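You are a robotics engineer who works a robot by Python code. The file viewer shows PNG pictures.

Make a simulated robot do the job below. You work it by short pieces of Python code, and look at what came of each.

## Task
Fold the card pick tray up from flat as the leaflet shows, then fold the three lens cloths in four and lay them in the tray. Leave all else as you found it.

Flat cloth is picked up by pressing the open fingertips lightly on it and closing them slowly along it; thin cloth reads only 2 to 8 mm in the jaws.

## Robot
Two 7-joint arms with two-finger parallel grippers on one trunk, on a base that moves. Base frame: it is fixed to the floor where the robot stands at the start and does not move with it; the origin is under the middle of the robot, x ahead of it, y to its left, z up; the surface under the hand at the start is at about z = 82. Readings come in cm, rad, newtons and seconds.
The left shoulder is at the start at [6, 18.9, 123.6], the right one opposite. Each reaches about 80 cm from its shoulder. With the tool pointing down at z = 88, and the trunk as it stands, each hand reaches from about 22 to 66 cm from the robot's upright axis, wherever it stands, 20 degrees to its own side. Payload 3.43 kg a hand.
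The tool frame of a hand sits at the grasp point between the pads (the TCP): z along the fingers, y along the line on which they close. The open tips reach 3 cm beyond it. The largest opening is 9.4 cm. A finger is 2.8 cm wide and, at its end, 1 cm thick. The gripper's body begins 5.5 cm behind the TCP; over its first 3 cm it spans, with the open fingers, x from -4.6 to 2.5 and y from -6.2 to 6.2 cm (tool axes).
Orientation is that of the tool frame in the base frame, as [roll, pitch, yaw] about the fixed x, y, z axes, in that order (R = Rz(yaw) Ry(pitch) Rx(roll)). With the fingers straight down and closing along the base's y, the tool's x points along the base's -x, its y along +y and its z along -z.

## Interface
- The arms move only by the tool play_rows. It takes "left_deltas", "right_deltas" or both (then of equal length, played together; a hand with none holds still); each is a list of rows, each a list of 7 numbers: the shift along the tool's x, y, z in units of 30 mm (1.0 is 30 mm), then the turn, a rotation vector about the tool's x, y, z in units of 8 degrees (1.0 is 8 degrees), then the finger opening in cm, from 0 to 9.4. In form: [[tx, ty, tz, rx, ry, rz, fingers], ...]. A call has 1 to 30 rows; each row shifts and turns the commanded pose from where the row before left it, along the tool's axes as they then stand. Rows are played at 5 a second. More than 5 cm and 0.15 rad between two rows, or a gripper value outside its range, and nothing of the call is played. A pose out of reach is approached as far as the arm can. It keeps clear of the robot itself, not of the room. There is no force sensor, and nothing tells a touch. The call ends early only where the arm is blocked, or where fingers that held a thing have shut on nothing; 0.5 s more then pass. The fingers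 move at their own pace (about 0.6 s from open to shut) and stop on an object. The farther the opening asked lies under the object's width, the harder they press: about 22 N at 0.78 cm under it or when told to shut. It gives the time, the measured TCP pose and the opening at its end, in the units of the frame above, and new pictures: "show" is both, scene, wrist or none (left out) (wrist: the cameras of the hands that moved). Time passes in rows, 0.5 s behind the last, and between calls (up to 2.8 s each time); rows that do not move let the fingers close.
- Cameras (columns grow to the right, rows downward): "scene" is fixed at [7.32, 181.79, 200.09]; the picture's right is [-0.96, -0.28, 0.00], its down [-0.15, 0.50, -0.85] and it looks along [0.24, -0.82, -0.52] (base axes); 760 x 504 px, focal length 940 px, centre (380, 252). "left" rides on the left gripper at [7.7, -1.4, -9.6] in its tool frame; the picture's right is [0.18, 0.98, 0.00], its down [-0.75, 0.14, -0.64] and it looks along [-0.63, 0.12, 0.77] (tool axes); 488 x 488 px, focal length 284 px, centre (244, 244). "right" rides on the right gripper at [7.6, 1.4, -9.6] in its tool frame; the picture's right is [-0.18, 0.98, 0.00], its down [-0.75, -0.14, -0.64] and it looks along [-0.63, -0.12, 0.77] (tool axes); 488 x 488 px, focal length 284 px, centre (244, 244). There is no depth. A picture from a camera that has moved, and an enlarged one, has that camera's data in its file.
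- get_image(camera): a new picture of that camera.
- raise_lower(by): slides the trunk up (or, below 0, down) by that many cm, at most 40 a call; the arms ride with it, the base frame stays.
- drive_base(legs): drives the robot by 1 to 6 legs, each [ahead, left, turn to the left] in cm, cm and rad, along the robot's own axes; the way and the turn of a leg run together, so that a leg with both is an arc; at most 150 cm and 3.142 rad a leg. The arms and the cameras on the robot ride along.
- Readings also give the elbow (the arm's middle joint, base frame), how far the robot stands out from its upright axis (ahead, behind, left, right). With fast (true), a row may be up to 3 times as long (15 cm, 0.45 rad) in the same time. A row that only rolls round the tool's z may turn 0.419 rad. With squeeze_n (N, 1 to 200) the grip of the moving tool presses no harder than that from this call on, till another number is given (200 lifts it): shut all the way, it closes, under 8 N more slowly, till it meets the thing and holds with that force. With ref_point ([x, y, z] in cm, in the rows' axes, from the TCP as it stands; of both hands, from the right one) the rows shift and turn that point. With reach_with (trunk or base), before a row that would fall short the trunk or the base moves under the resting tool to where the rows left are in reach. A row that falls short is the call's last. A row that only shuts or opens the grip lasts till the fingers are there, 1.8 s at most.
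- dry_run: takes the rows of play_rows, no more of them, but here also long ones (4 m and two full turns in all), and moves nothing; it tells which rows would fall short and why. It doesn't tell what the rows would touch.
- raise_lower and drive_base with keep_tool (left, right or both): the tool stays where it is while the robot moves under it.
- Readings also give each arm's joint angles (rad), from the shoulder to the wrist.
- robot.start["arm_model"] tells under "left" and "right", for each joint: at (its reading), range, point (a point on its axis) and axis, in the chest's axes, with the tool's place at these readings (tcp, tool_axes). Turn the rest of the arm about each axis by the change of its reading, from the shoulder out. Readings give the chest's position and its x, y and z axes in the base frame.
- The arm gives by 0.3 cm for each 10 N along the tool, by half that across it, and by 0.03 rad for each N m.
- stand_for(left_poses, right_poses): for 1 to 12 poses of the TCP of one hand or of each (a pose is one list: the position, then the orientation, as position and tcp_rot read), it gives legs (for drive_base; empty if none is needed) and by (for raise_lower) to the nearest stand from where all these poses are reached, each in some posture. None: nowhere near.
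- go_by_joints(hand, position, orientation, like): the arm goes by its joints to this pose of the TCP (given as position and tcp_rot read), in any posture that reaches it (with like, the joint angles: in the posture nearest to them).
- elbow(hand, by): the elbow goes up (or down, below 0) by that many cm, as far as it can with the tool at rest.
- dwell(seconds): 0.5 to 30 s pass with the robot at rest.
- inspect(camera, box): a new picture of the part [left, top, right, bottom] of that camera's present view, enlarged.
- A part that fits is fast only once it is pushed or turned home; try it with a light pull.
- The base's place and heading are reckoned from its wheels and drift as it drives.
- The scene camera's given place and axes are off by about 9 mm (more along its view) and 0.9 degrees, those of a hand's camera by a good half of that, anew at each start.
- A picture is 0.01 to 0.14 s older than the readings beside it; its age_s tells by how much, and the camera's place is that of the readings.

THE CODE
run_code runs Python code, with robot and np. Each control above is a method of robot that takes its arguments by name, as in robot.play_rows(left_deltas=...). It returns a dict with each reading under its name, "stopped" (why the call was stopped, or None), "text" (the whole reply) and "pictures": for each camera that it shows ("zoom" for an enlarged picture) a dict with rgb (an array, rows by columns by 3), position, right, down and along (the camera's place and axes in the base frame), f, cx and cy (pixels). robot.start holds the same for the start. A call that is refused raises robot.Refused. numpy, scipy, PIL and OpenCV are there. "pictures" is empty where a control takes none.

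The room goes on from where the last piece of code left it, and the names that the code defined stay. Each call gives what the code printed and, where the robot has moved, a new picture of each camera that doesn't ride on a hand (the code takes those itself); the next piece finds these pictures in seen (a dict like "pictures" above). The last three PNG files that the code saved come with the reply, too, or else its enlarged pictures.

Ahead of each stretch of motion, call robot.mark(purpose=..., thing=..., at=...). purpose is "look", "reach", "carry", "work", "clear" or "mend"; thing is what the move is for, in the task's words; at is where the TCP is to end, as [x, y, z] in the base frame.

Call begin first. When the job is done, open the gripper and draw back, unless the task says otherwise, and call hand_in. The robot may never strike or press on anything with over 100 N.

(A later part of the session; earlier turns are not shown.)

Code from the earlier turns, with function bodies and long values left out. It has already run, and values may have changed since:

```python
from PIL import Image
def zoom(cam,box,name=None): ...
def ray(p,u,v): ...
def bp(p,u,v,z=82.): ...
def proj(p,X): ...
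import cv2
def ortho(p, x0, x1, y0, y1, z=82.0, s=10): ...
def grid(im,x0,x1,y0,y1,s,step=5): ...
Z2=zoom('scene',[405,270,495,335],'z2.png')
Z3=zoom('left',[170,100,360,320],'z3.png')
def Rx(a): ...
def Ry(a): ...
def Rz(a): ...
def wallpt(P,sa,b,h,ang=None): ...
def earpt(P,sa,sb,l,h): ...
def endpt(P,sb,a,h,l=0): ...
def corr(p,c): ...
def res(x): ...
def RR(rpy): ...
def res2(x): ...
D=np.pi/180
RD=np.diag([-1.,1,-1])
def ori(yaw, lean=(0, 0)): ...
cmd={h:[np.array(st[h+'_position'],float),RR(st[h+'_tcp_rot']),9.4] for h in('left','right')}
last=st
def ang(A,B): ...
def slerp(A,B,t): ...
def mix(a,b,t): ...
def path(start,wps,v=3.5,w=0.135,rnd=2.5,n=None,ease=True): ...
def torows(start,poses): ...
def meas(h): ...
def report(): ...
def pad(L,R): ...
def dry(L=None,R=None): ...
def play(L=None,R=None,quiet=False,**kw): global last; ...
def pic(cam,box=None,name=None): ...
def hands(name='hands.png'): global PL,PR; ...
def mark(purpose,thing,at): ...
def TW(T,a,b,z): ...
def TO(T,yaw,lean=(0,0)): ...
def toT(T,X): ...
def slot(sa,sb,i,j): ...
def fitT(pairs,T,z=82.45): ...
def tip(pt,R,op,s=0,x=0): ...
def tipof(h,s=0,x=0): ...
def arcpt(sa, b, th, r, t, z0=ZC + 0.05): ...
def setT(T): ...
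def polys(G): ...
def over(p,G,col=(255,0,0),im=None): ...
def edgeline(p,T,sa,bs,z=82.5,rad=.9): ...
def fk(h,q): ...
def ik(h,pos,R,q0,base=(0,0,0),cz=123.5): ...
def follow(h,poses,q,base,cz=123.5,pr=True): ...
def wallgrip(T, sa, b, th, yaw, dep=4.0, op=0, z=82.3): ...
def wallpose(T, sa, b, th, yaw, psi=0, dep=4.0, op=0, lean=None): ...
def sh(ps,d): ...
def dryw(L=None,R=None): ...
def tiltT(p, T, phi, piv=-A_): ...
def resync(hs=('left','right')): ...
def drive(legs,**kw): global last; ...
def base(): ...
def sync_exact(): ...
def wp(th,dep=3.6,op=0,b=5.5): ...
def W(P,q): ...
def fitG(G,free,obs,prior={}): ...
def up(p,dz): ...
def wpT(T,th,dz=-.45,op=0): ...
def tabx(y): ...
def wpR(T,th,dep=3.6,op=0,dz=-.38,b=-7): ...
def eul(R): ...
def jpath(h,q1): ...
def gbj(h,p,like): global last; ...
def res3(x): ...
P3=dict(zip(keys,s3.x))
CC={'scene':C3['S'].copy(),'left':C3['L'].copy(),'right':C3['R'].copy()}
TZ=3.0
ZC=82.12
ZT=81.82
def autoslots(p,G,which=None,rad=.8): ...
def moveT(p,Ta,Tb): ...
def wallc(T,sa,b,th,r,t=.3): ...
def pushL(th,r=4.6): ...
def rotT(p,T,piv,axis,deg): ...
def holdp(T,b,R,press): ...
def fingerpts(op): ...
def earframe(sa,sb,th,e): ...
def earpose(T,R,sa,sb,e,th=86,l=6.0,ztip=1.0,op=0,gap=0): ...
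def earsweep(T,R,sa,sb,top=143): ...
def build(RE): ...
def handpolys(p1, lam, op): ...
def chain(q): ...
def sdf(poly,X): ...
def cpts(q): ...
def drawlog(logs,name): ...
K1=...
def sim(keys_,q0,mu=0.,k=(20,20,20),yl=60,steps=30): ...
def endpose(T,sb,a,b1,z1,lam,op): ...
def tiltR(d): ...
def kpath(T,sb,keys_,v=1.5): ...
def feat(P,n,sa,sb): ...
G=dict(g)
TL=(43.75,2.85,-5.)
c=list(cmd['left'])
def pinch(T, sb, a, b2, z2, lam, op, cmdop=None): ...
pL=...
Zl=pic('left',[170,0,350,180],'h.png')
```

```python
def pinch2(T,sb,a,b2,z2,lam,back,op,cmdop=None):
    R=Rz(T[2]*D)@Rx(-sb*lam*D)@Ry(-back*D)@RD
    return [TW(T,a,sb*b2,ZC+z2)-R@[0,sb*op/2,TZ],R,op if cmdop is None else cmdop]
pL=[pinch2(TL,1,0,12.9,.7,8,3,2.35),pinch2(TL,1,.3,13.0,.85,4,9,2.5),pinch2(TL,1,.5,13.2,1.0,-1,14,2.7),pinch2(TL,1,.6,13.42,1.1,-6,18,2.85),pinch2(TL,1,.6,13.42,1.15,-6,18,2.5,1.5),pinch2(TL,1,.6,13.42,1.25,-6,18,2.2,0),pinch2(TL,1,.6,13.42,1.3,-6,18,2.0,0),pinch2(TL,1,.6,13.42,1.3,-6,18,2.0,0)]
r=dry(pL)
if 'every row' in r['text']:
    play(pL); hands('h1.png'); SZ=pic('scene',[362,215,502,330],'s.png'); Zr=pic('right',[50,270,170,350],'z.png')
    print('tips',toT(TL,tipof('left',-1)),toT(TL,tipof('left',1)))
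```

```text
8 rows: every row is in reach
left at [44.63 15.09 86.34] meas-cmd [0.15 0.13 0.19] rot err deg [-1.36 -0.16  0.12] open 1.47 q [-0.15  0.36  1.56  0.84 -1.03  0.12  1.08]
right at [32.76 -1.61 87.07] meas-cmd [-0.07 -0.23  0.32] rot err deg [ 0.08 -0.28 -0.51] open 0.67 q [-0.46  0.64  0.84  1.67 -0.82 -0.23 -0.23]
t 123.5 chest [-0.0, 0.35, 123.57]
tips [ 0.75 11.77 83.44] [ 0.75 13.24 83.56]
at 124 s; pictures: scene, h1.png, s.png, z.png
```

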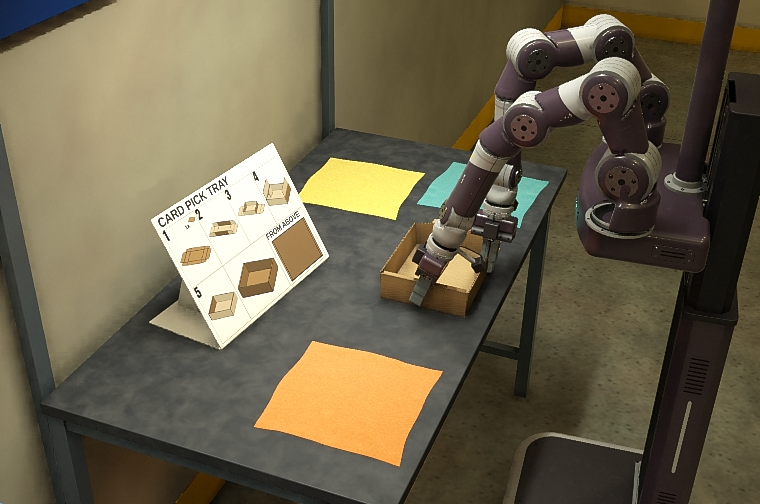

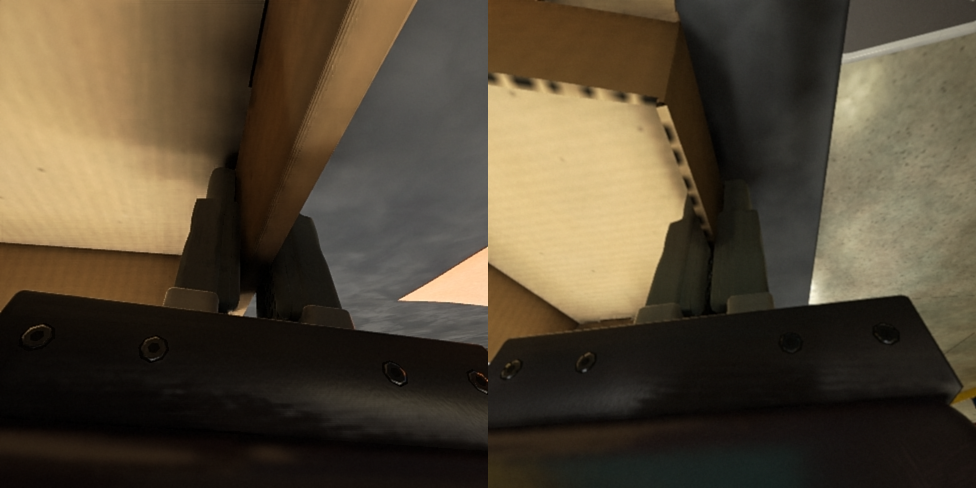

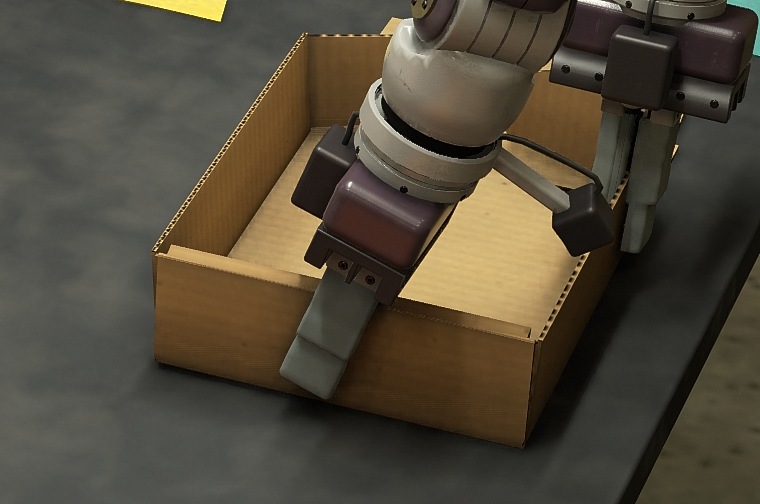

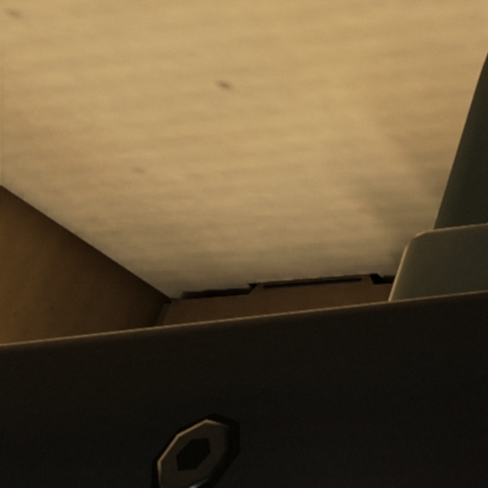

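```python
Zl0=pic('left',[190,0,330,180])
c=list(cmd['left']); c[0]=c[0]+[.1,.08,0]
play([up(c,d) for d in(-.3,-.6,-.8,-.8)]); hands('h1.png'); Zl=pic('left',[190,0,330,180]); Zr=pic('right',[75,300,150,330])
Image.fromarray(np.hstack([Zl0['rgb'],Zl['rgb'],Zr['rgb']])).save('z.png'); SZ=pic('scene',[362,215,502,330],'s.png')
print('tips',toT(TL,tipof('left',-1)),toT(TL,tipof('left',1)))
```

```text
left at [44.72 15.06 86.14] meas-cmd [0.14 0.02 0.79] rot err deg [-1.06  0.09  0.09] open 1.49 q [-0.15  0.41  1.52  0.85 -1.13  0.12  1.17]
right at [32.81 -1.62 87.07] meas-cmd [-0.02 -0.24  0.32] rot err deg [ 0.09 -0.17 -0.71] open 0.67 q [-0.46  0.66  0.83  1.66 -0.83 -0.22 -0.22]
t 124.5 chest [-0.15, 0.24, 123.89]
tips [ 0.83 11.75 83.23] [ 0.83 13.24 83.36]
at 124 s; pictures: scene, h1.png, z.png, s.png
```

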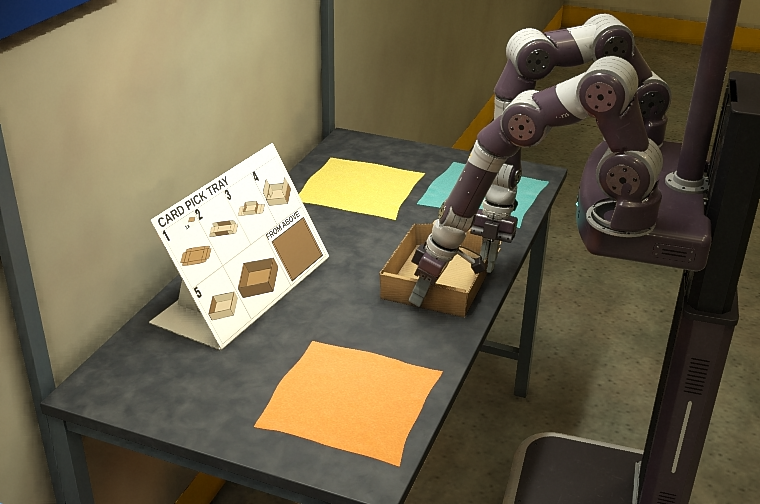

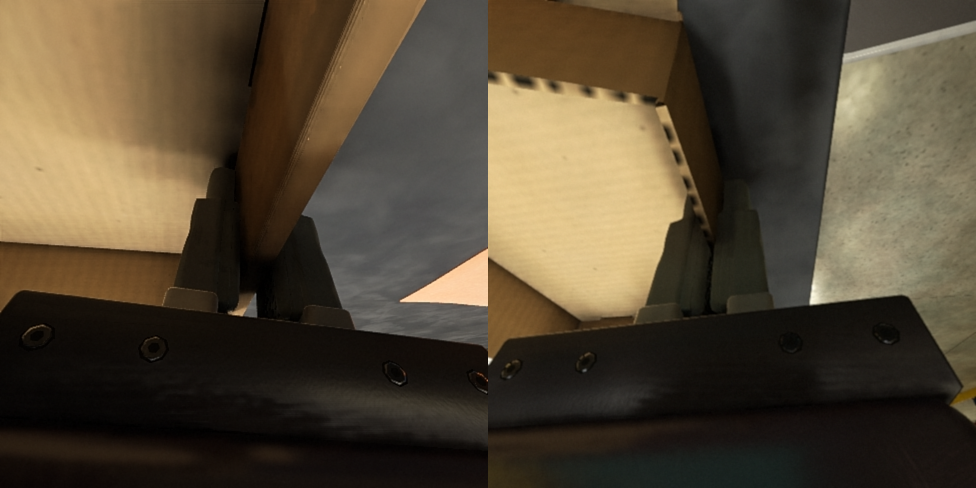

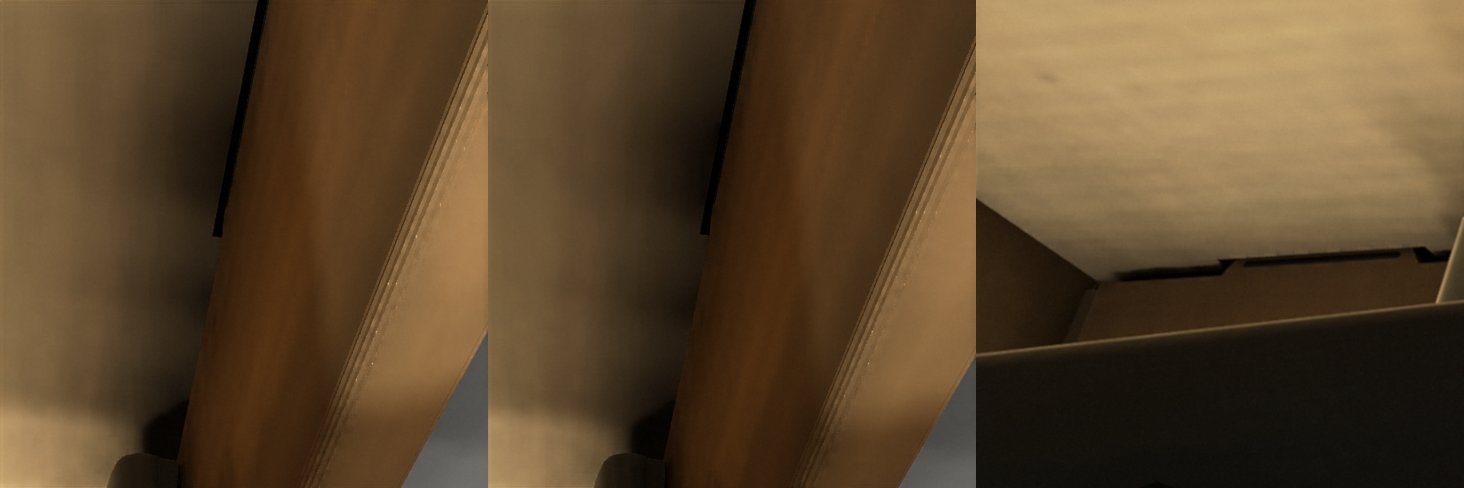

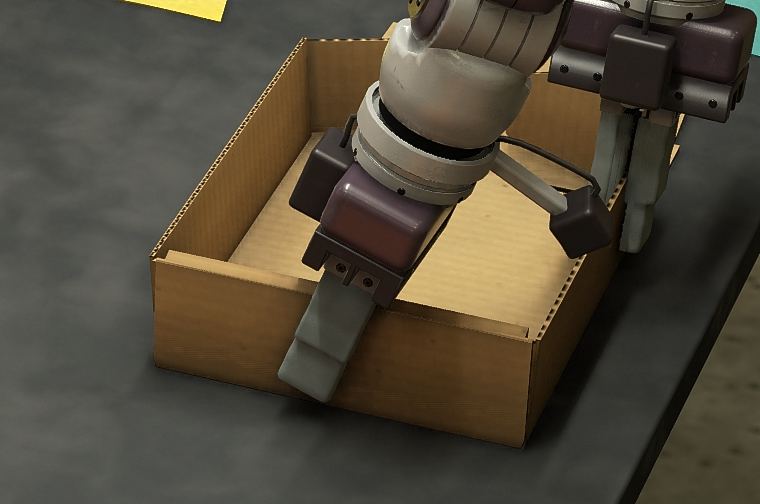

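```python
T00=(P3['cx'],P3['cy'],P3['yaw']/D)
def rect(p,T,a0,a1,b0,b1,z,s=60):
    aa,bb=np.meshgrid(np.arange(a0,a1,1/s),np.arange(b0,b1,1/s),indexing='ij'); Q=Rz(T[2]*D)
    X=np.stack([aa,bb,0*aa],-1)@Q.T+[T[0],T[1],z]; uv=proj(p,X).astype(np.float32)
    im=cv2.remap(p['rgb'],uv[...,0],uv[...,1],cv2.INTER_CUBIC)
    for b in np.arange(np.ceil(b0),b1,.5):
        c_=int((b-b0)*s); cv2.line(im,(c_,0),(c_,10 if b%1 else 16),(255,0,0),1)
        if b%1==0: cv2.putText(im,'%d'%b,(c_-8,28),0,.4,(255,0,0),1)
    return im
Image.fromarray(np.vstack([rect(corr(Z3,CC['left']),T00,-10.5,-5.5,10.5,27,ZC,70),rect(corr(Z2,CC['scene']),T00,-10.5,-5.5,10.5,27,ZC,70),rect(corr(Z3,CC['left']),T00,3,7.5,10.5,27,ZC,70)])).save('z.png')
```

```text
at 124 s; pictures: z.png
```

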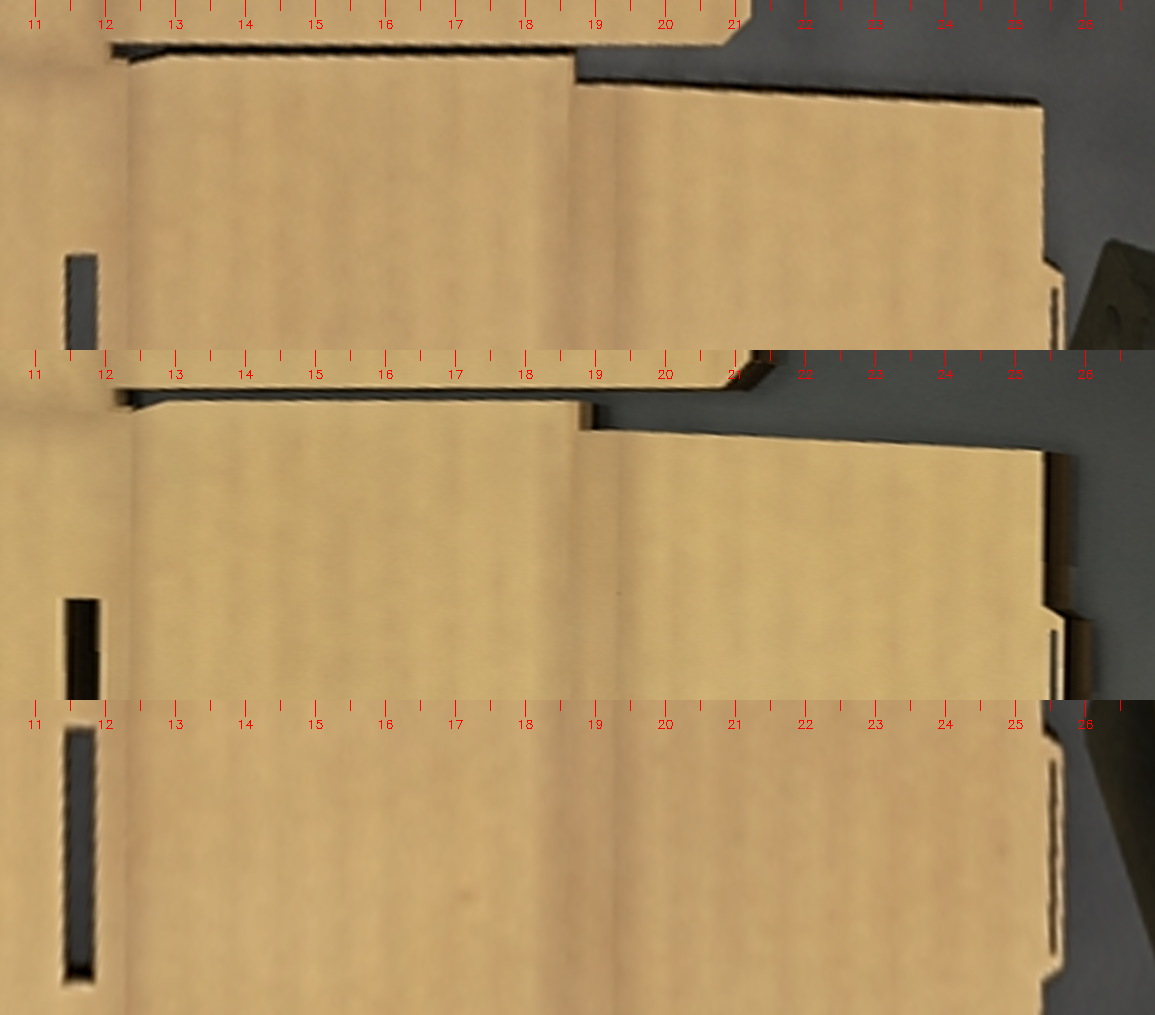

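```python
c=list(cmd['left'])
play([c,c,up(c,-.15),up(c,-.15)],squeeze_n=12); Zl=pic('left',[190,0,330,180]); Zr2=pic('right',[75,300,150,330])
Image.fromarray(np.hstack([Zl['rgb'],Zr['rgb'],Zr2['rgb']])).save('z.png'); SZ=pic('scene',[362,215,502,330],'s.png')
print('tips',toT(TL,tipof('left',-1)),toT(TL,tipof('left',1)))
```

```text
left at [44.7  15.07 86.04] meas-cmd [0.12 0.03 0.84] rot err deg [-0.73 -0.41  0.1 ] open 1.57 q [-0.16  0.4   1.55  0.82 -1.14  0.13  1.18]
right at [32.8  -1.62 87.07] meas-cmd [-0.03 -0.24  0.32] rot err deg [ 0.09 -0.17 -0.6 ] open 0.67 q [-0.46  0.66  0.83  1.66 -0.83 -0.22 -0.22]
t 125.3 chest [-0.16, 0.26, 123.85]
tips [ 0.83 11.74 83.13] [ 0.83 13.3  83.28]
at 125 s; pictures: scene, z.png, s.png
```

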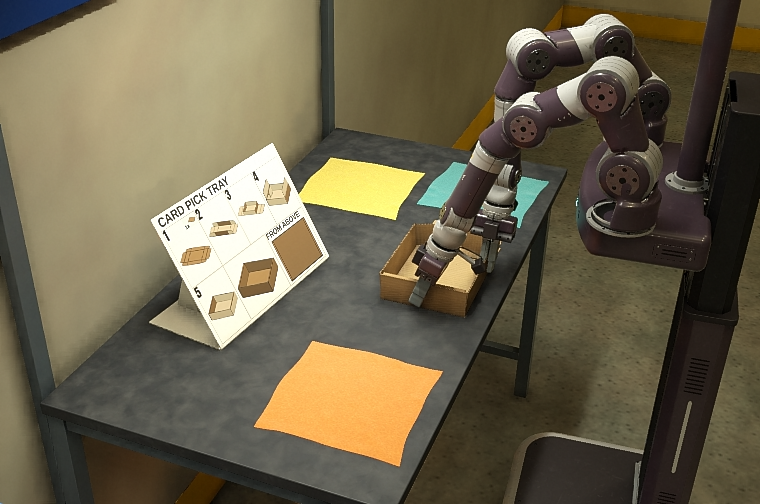

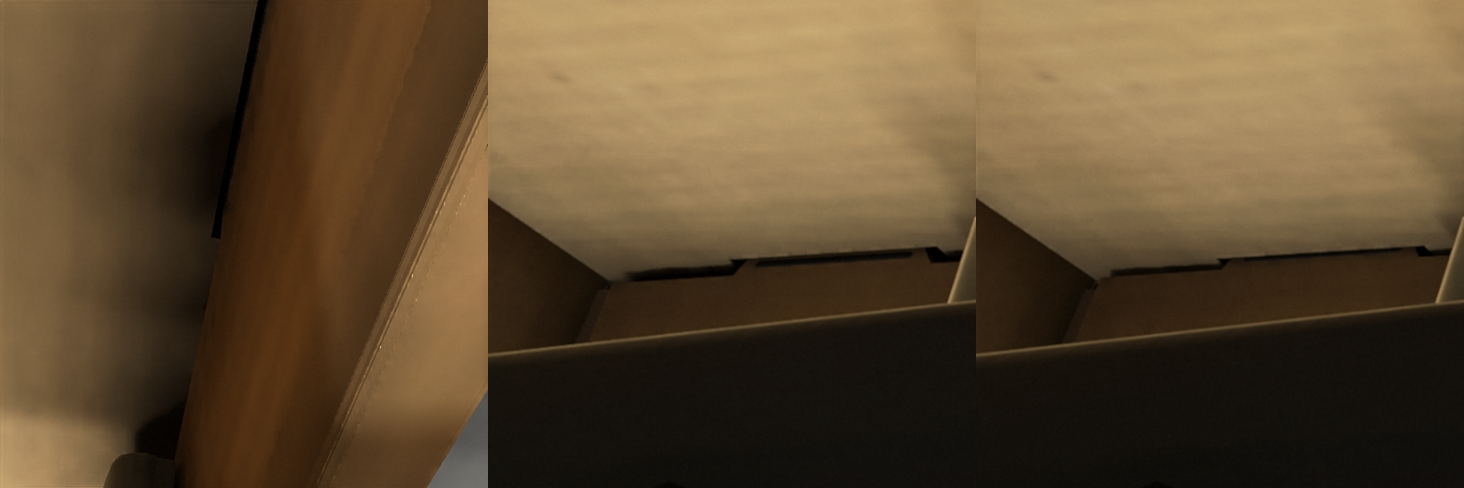

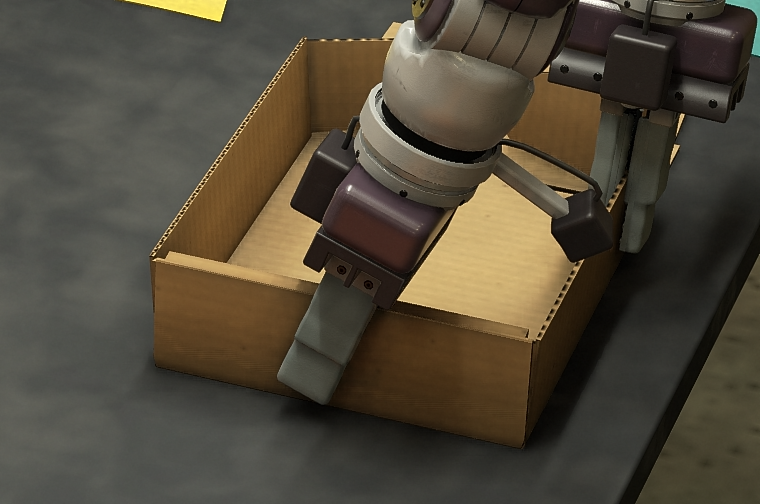

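```python
o=[(SZ,'bc',1,1,(155,366)),(SZ,'bc',-1,1,(523,446)),(SZ,'wc',1,-1,(306,39)),(SZ,'wc',1,1,(155,255)),(SZ,'wc',-1,1,(539,340)),(SZ,'oc',1,1,(157,262)),(SZ,'oc',-1,1,(531,345))]
G.update(B=12.33,He=6.4,Hi=6.65,cz=ZC,rol=0,pit=0,oL=90*D,iL=180*D)
g=fitG(G,['cx','cy','yaw','wF','wN','oL'],o); G=dict(g); T=(g['cx'],g['cy'],g['yaw']/D)
TR=(T[0],T[1]+.2,T[2])
Lhold=up(list(cmd['left']),.55)
def tiltL(d): return rotT(Lhold,TL,(0,12.5,ZT),(1,0,0),-d)
c=list(cmd['right']); aR=-1.
d1=[[c[0]+[0,-.2,.3],c[1],2.2]]
d1+=path(d1[-1],[(c[0]-c[1][:,2]*6,),(TW(TR,-5,-19,ZC+12),TO(TR,35,(0,-22)),0.),endpose(TR,-1,aR,27.6,5,38,0),endpose(TR,-1,aR,27.3,2.2,40,0)],rnd=3)
d2=path(d1[-1],[endpose(TR,-1,aR,23.85,2.6,40,0)],v=1.6,ease=False)
KR=[endpose(TR,-1,0,*k) for k in K1[:-2]]+[pinch2(TR,-1,.5,13.2,1.0,-1,14,2.7),pinch2(TR,-1,.6,13.42,1.1,-6,18,2.85)]
print(len(d1)); print(dryw([Lhold]*7+[tiltL(7),tiltL(15)]+[tiltL(15)]*2+[Lhold],d1[::2]+[d1[-1],d2[-1]]+KR))
follow('right',d1[::3]+[d1[-1]],np.array(last['right_joint angles']),base())
```

```text
{'cx': '43.16+-0.04', 'cy': '2.73+-0.04', 'yaw': '-4.19+-0.13', 'wF': '87.73+-0.54', 'wN': '89.06+-0.53', 'oL': '84.18+-0.56'} rms 1.54
17
every row is in reach
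  [32.83 -1.58 87.05] q [-0.45  0.69  0.76  1.7  -0.87 -0.22 -0.21] err 0.00 elbow [29.49 -7.36 10.67] wrist [ 32.34  -5.99 -16.41]
  [33.25 -4.75 92.81] q [-0.33  0.62  0.53  1.98 -1.14 -0.23  0.1 ] err 0.00 elbow [ 29.64 -10.83  16.27] wrist [ 33.09  -9.68 -10.75]
  [34.85 -9.7  93.43] q [-0.1   0.69  0.41  2.04 -1.45 -0.3   0.55] err 0.00 elbow [ 31.47 -16.31  16.54] wrist [ 35.09 -15.95 -10.49]
  [ 36.47 -14.72  93.84] q [ 0.11  0.72  0.36  2.   -1.76 -0.38  1.04] err 0.00 elbow [ 31.84 -21.84  16.25] wrist [ 36.65 -22.37 -10.58]
  [ 38.26 -20.54  92.01] q [ 0.35  0.84  0.38  1.79 -2.09 -0.56  1.5 ] err 0.00 elbow [ 32.11 -28.39  12.77] wrist [ 38.58 -30.71 -13.61]
  [ 40.01 -26.25  88.25] q [ 0.54  1.05  0.41  1.45 -2.26 -0.81  1.86] err 0.00 elbow [ 31.5  -34.29   6.24] wrist [ 39.76 -39.21 -19.27]
  [ 40.03 -26.15  86.62] q [ 0.55  1.07  0.51  1.32 -2.26 -0.83  1.87] err 0.00 elbow [ 31.27 -34.32   4.23] wrist [ 39.75 -39.43 -21.17]
at 125 s; pictures: scene
```

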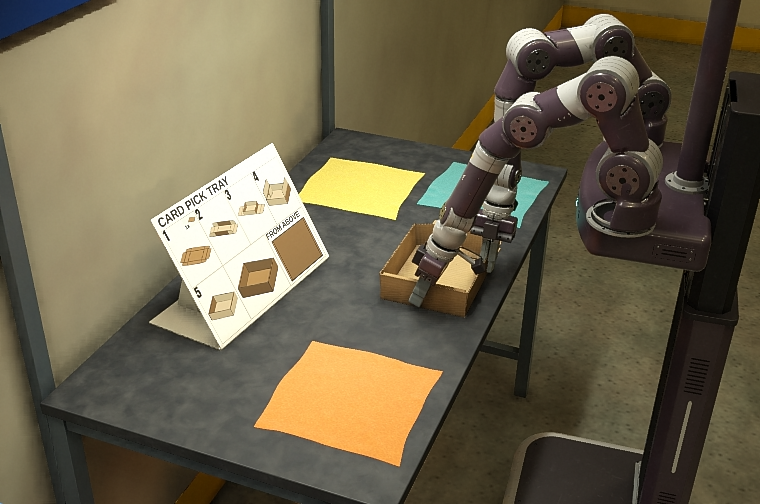

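```python
for p in d1[-5:]: print(toT(TR,p[0]+p[1]@[0,0,3]))
mark('reach','right end wall of the tray',d2[-1][0])
pL=[Lhold]*(len(d1)-2)+[tiltL(d) for d in(3,7.5,12,15)]
play(pL,d1,squeeze_n=200); hands(); SZ=pic('scene',[370,180,530,330],'s.png')
```

```text
[ -3.24 -22.29  89.39]
[ -2.48 -24.12  88.6 ]
[ -1.71 -25.96  87.76]
[ -1.01 -27.45  85.92]
[ -1.   -27.3   84.32]
left at [44.61 15.92 85.96] meas-cmd [-0.06 -0.14  0.27] rot err deg [ 0.45 -0.18 -0.26] open 1.31 q [ 0.02  0.53  1.26  1.12 -1.19 -0.19  1.13]
right at [ 40.01 -26.22  86.59] meas-cmd [-0.02 -0.07 -0.03] rot err deg [ 0.08 -0.01 -0.15] open 0.0 q [ 0.55  1.35 -0.09  1.73 -2.19 -0.77  1.75]
t 130.0 chest [0.03, 0.15, 123.84]
at 130 s; pictures: scene, hands.png, s.png
```

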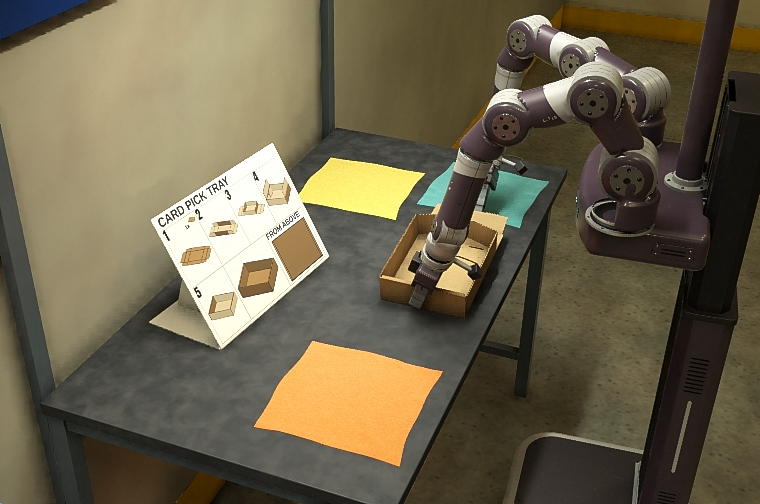

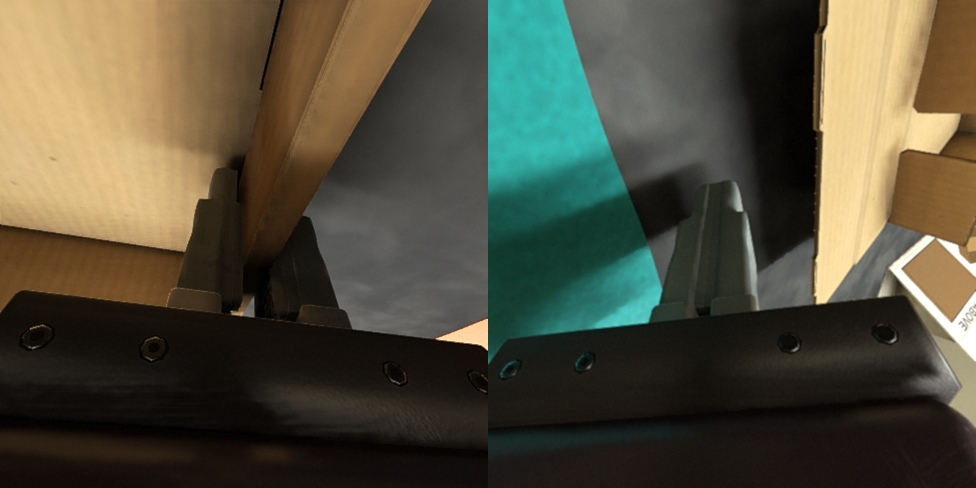

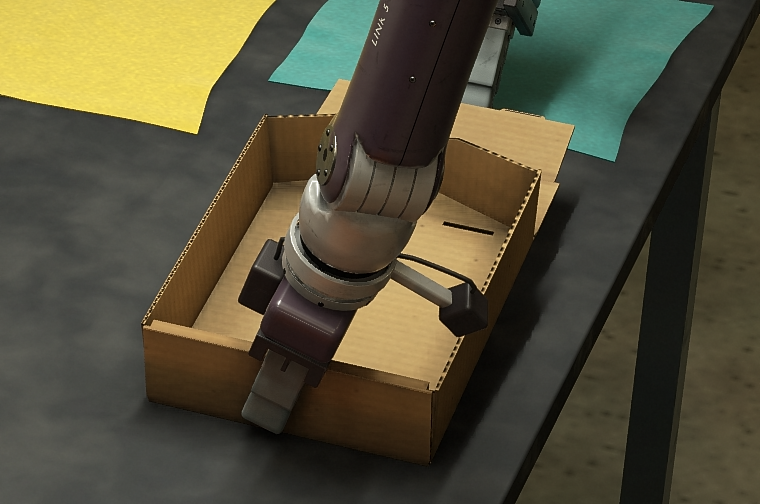

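```python
def onplane(p,uv,T,a):
    o_,d_=ray(p,*uv); ah=Rz(T[2]*D)@[1,0,0]; return toT(T,o_+d_*(a-(o_-np.r_[T[:2],0])@ah)/(d_@ah))-[0,0,ZC]
print(onplane(PR,(338,27),TR,-6.9),onplane(PR,(336,131),TR,-3.35))
o=[(SZ,'bc',1,1,(148,399)),(SZ,'bc',-1,1,(430,463)),(SZ,'wc',1,-1,(265,116)),(SZ,'wc',-1,-1,(539,171)),(SZ,'ic',-1,-1,(574,126)),(SZ,'ic',1,-1,(338,80)),(SZ,'s01',-1,-1,(444,221)),(SZ,'s11',-1,-1,(494,231)),(SZ,'oc',-1,-1,(559,184))]
g=fitG(dict(G,rol=-8*D,cz=84,oL=90*D),['cx','cy','cz','yaw','rol','wF','wN'],o,{'cy':(2.85,.05)}); print(toT(TR,W(g,[0,-25.4,0]))-[0,0,ZC])
```

```text
[ -6.9  -17.42   1.02] [ -3.35 -22.19   4.46]
{'cx': '43.01+-0.03', 'cy': '2.85+-0.05', 'cz': '83.62+-0.05', 'yaw': '-5.07+-0.10', 'rol': '-7.98+-0.13', 'wF': '87.59+-0.75', 'wN': '89.34+-0.71'} rms 1.07
[ -0.53 -25.24   5.02]
at 130 s; pictures: none, as the robot has not moved
```

```python
TR=(43.05,2.9,-4.8)
d2=[endpose(TR,-1,aR,*k) for k in [(26.6,1.2,40,0),(25.3,1.0,40,0),(24.2,1.0,40,0)]]
d3=[endpose(TR,-1,aR,*k) for k in [(23.9,1.3,40,0),(23.4,2.0,40,0),(22.6,2.8,40,0),(21.5,3.7,40,0),(20.5,4.9,39,0),(19.4,6.4,38,0)]]
mark('work','right end wall of the tray',d3[-1][0])
play([tiltL(15)]*3+[tiltL(d) for d in(12,8,4,1,0)],d2+d3); hands(); SZ=pic('scene',[370,180,530,330],'s.png')
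```

```text
left at [44.53 14.97 85.93] meas-cmd [-0.05 -0.07  0.18] rot err deg [-1.99  0.14  0.02] open 1.57 q [-0.15  0.39  1.55  0.84 -1.07  0.1   1.11]
right at [ 40.23 -18.23  90.8 ] meas-cmd [-0.05 -0.04 -0.08] rot err deg [-0.49  0.04  0.07] open 0.0 q [ 0.34  1.15 -0.02  1.95 -1.9  -0.67  1.66]
t 132.3 chest [0.07, 0.24, 123.82]
at 132 s; pictures: scene, hands.png, s.png
```

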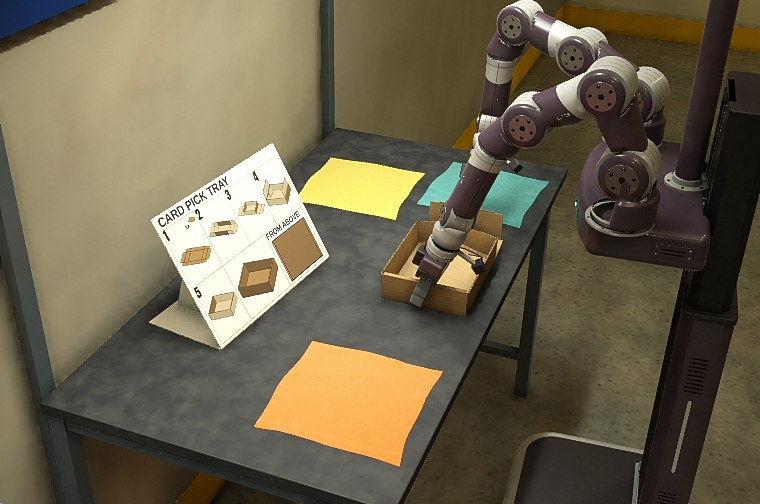

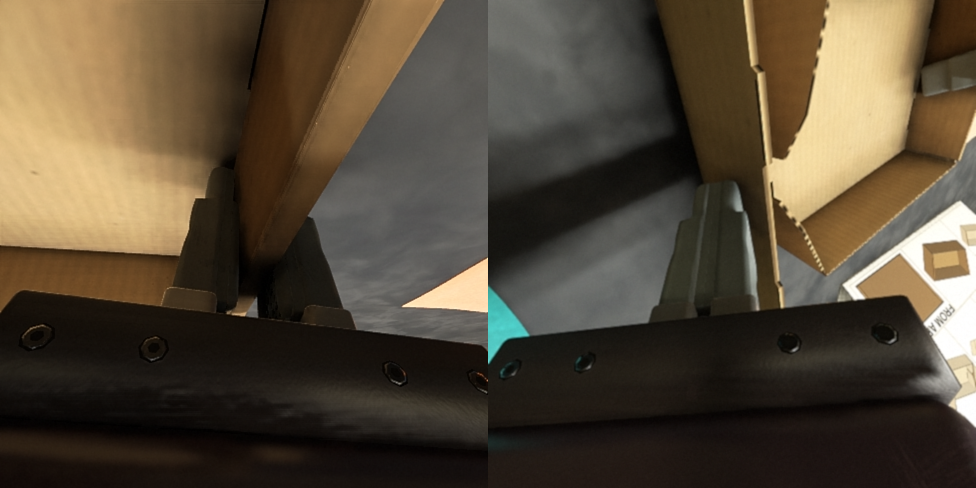

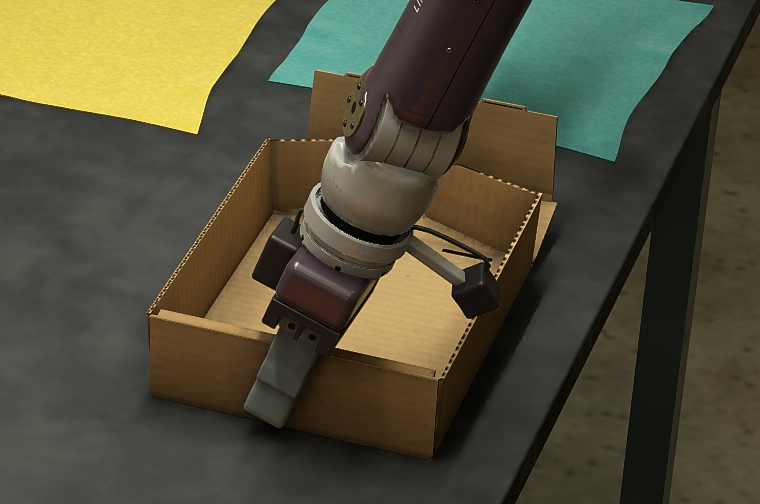

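```python
o=[(SZ,'bc',1,1,(152,394)),(SZ,'bc',-1,1,(432,457)),(SZ,'wc',1,-1,(269,140)),(SZ,'wc',-1,-1,(540,194)),(SZ,'ic',-1,-1,(556,117)),(SZ,'ic',1,-1,(314,71)),(SZ,'s01',-1,-1,(444,249)),(SZ,'oc',-1,-1,(556,204)),(SZ,'wc',1,1,(152,312)),(SZ,'wc',-1,1,(442,376))]
g=fitG(dict(g,rol=-2*D,cz=82.5,oR=35*D,iR=30*D),['cx','cy','cz','yaw','rol','pit','wF','wN','oR','iR'],o,{'cy':(2.75,.03)}); print([W(g,[sa*9.87,sb*12.4,0]) for sa in(-1,1) for sb in(1,-1)])
Image.fromarray(over(PR,g)).save('h.png')
```

```text
{'cx': '42.90+-0.03', 'cy': '2.75+-0.03', 'cz': '82.56+-0.04', 'yaw': '-4.59+-0.11', 'rol': '-0.66+-0.15', 'pit': '0.07+-0.18', 'wF': '89.13+-0.58', 'wN': '89.77+-0.60', 'oR': '14.36+-1.05', 'iR': '69.69+-1.26'} rms 0.87
[array([34.06, 15.9 , 82.43]), array([32.07, -8.82, 82.72]), array([53.73, 14.32, 82.41]), array([ 51.75, -10.4 ,  82.7 ])]
at 132 s; pictures: h.png
```

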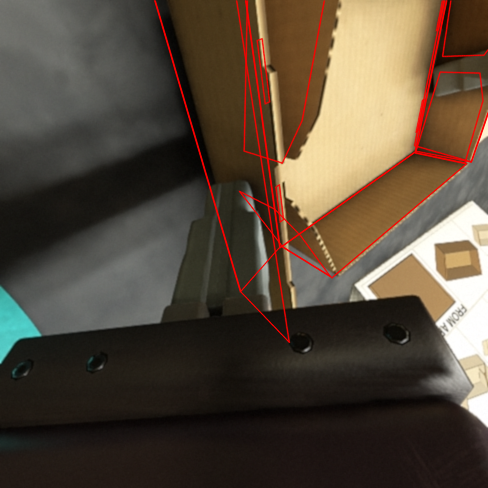

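```python
Z=pic('right',[240,90,400,290],'z.png'); Z2_=pic('scene',[440,195,520,270],'s.png')
o=[(PR,'wc',1,-1,(338,272)),(PR,'wc',1,1,(469,159)),(PR,'e2',-1,-1,(299,156)),(PR,'e1',-1,-1,(315,127)),(PR,'e2',1,-1,(287,198)),(PR,'e1',1,-1,(300,211)),(PR,'ic',1,-1,(298,330))]
g2=fitG(dict(g,eNR=78*D,eFR=78*D),['cx','cy','eNR','eFR'],o[:-1]); Image.fromarray(over(Z,g2)).save('h.png')
```

```text
{'cx': '42.90+-0.04', 'cy': '3.05+-0.08', 'eNR': '79.91+-0.73', 'eFR': '71.98+-0.57'} rms 6.01
at 132 s; pictures: z.png, s.png, h.png
```

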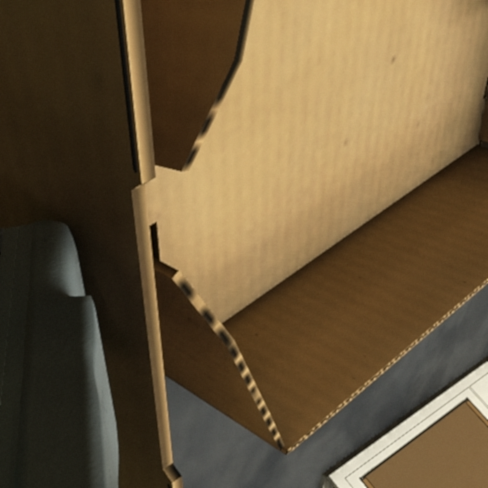

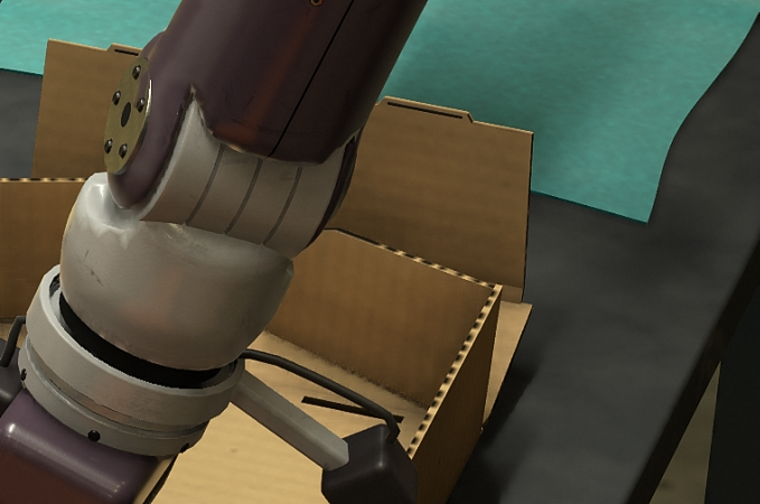

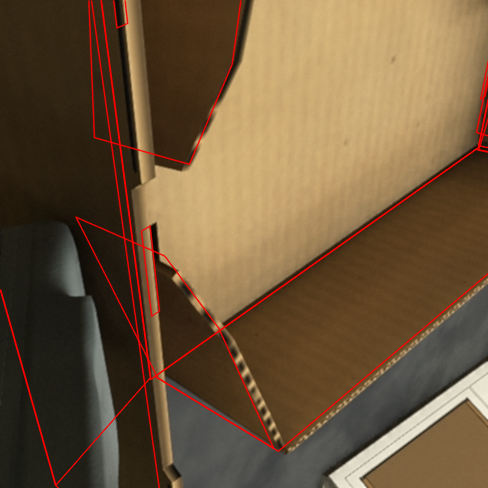

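```python
last=robot.dwell(seconds=2.0); report(); hands(); SZ=pic('scene',[370,180,530,330],'s.png')
```

```text
left at [44.5  14.95 85.93] meas-cmd [-0.08 -0.09  0.18] rot err deg [-1.61  0.09  0.03] open 1.57 q [-0.15  0.38  1.56  0.83 -1.07  0.11  1.11]
right at [ 40.26 -18.22  90.83] meas-cmd [-0.02 -0.03 -0.05] rot err deg [-0.38  0.03  0.07] open 0.0 q [ 0.34  1.15 -0.02  1.95 -1.9  -0.67  1.66]
t 134.4 chest [0.09, 0.19, 123.83]
at 134 s; pictures: scene, hands.png, s.png
```

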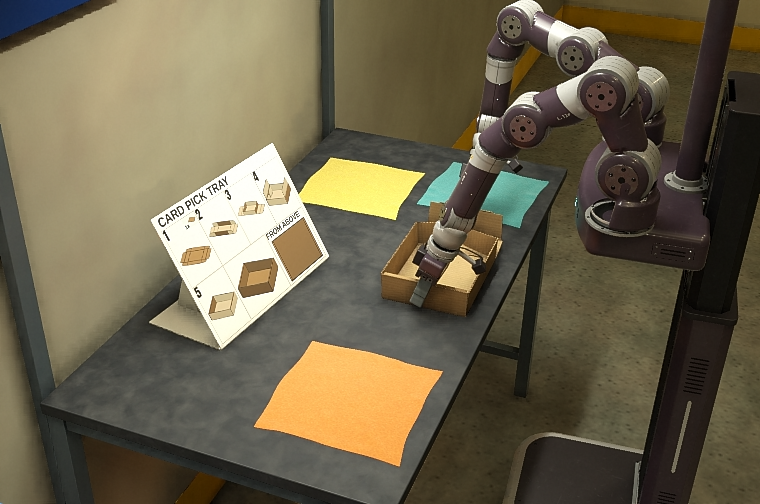

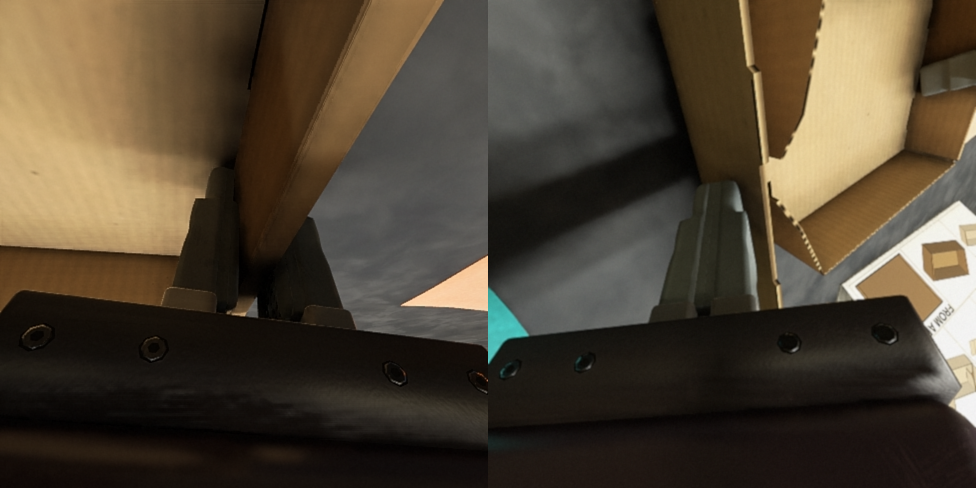

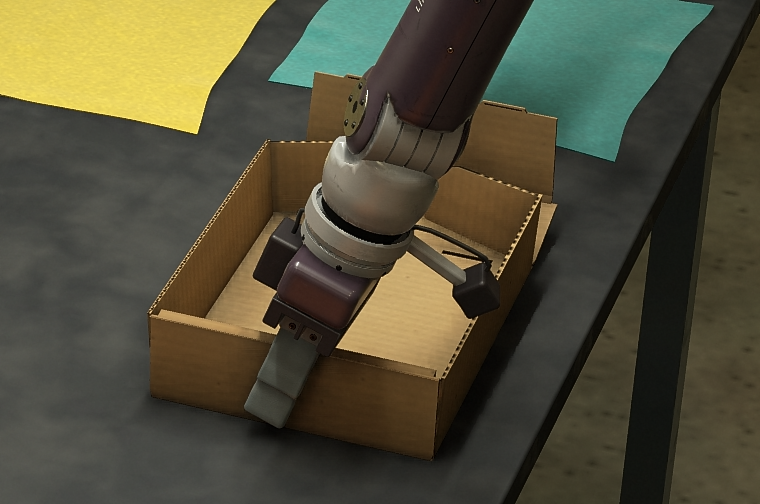

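```python
mark('mend','right end wall of the tray',endpose(TR,-1,aR,22.3,3.1,40,0)[0])
pR=[endpose(TR,-1,aR,*k) for k in [(20.5,4.9,39,0),(21.6,3.7,40,0),(22.3,3.1,40,0)]]
pL=[Lhold,Lhold]+[pinch2(TL,1,.7,b2,z2,lam,18,op) for b2,z2,lam,op in((13.25,.85,-4,2.4),(13.1,.65,-2,4.2),(13.05,.5,-1,6),(13,.45,0,7.8),(13,.4,0,9.2),(13,.0,0,9.2),(13,-.45,0,9.2))]
r=dry(pL,pR); play(pL,pR); hands(); SZ=pic('scene',[370,180,530,330],'s.png')
```

```text
9 rows: every row is in reach
left at [44.24 11.08 85.24] meas-cmd [-0.02 -0.16  0.72] rot err deg [-0.72 -0.33  0.1 ] open 9.18 q [-0.22  0.45  1.51  0.85 -1.    0.04  1.13]
right at [ 40.   -21.16  87.6 ] meas-cmd [-0.03 -0.    0.08] rot err deg [-0.19  0.13  0.13] open 0.0 q [ 0.43  1.28 -0.02  1.82 -2.   -0.72  1.67]
t 136.5 chest [-0.1, 0.19, 123.86]
at 136 s; pictures: scene, hands.png, s.png
```

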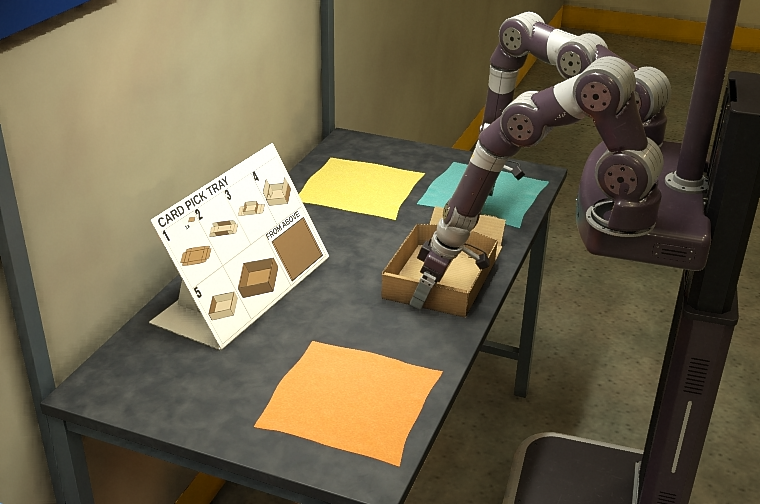

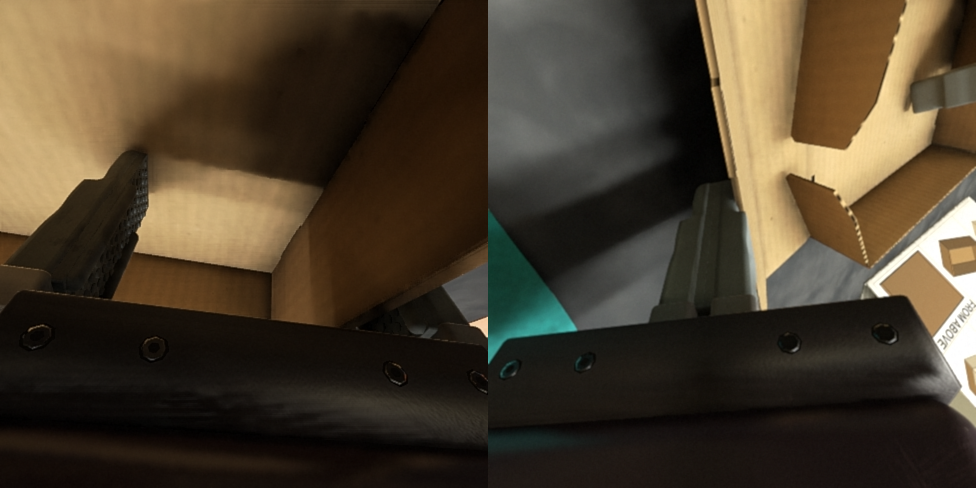

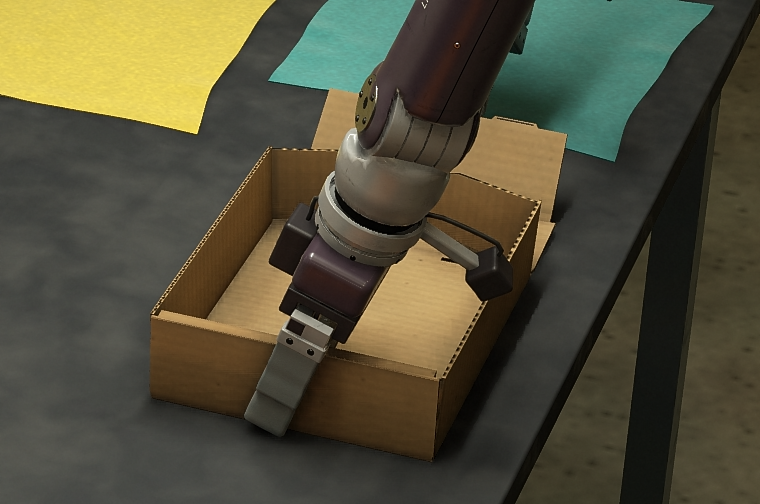

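```python
o=[(SZ,'bc',1,1,(152,398)),(SZ,'bc',-1,1,(432,459)),(SZ,'wc',1,-1,(272,149)),(SZ,'wc',-1,-1,(538,202)),(SZ,'ic',-1,-1,(567,134)),(SZ,'ic',1,-1,(330,90)),(SZ,'s01',-1,-1,(442,258)),(SZ,'oc',-1,-1,(555,224)),(SZ,'wc',1,1,(154,314)),(SZ,'wc',-1,1,(442,378))]
g=fitG(dict(g,rol=0,pit=0,cz=ZC+.1,oR=10*D,iR=35*D),['cx','cy','yaw','wF','wN','oR','iR'],o)
o=[(PR,'wc',1,-1,(378,263)),(PR,'e2',-1,-1,(358,148)),(PR,'e1',-1,-1,(388,104)),(PR,'e3',-1,-1,(304,138)),(PR,'e2',1,-1,(347,195)),(PR,'e3',1,-1,(299,175)),(PR,'e1',1,-1,(364,215))]
g2=fitG(dict(g,eNR=78*D,eFR=78*D),['cx','cy','eNR','eFR'],o); Image.fromarray(over(PR,g2)).save('h.png')
Z=pic('right',[270,60,430,270],'z.png')
```

```text
{'cx': '42.87+-0.03', 'cy': '2.88+-0.05', 'yaw': '-4.60+-0.09', 'wF': '90.69+-0.56', 'wN': '90.46+-0.55', 'oR': '3.65+-0.69', 'iR': '43.28+-2.78'} rms 1.32
{'cx': '43.13+-0.04', 'cy': '3.85+-0.08', 'eNR': '74.66+-0.74', 'eFR': '67.14+-0.48'} rms 2.97
at 136 s; pictures: h.png, z.png
```

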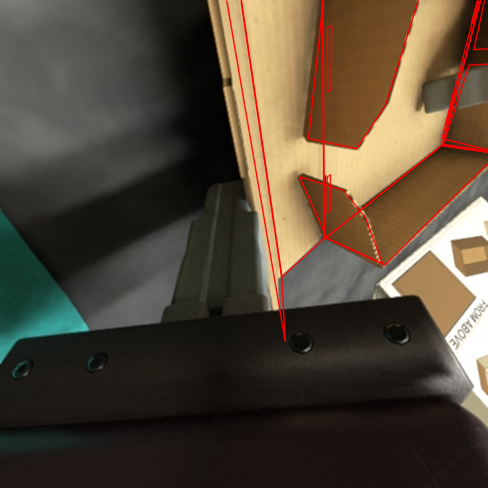

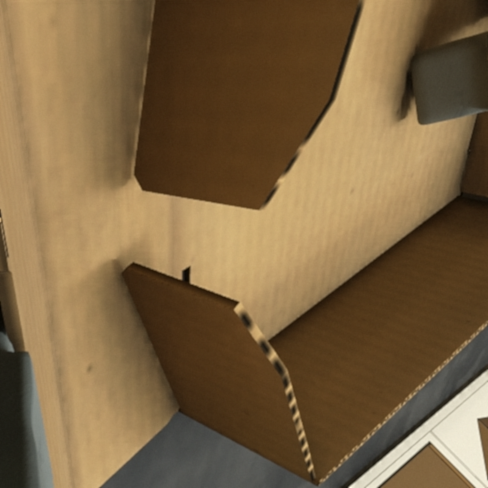

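```python
TR=(42.95,3.15,-4.6)
pR=[endpose(TR,-1,aR,*k) for k in [(21.2,3.0,40,0),(20.1,3.0,40,0),(19.3,3.4,40,0),(18.7,4.4,39,0),(17.9,5.6,38,0)]]
mark('work','right end wall of the tray',pR[-1][0])
play([up(cmd['left'],-.3)],pR); hands(); SZ=pic('scene',[370,180,530,330],'s.png')
```

```text
left at [44.25 11.11 85.16] meas-cmd [-0.01 -0.13  0.94] rot err deg [-1.43 -0.39  0.09] open 9.15 q [-0.21  0.46  1.49  0.86 -1.    0.02  1.13]
right at [ 40.23 -16.55  90.1 ] meas-cmd [-0.14 -0.1   0.02] rot err deg [-0.08  0.12 -0.02] open 0.0 q [ 0.29  1.16  0.01  1.93 -1.84 -0.67  1.64]
t 138.1 chest [-0.17, 0.15, 123.84]
at 138 s; pictures: scene, hands.png, s.png
```

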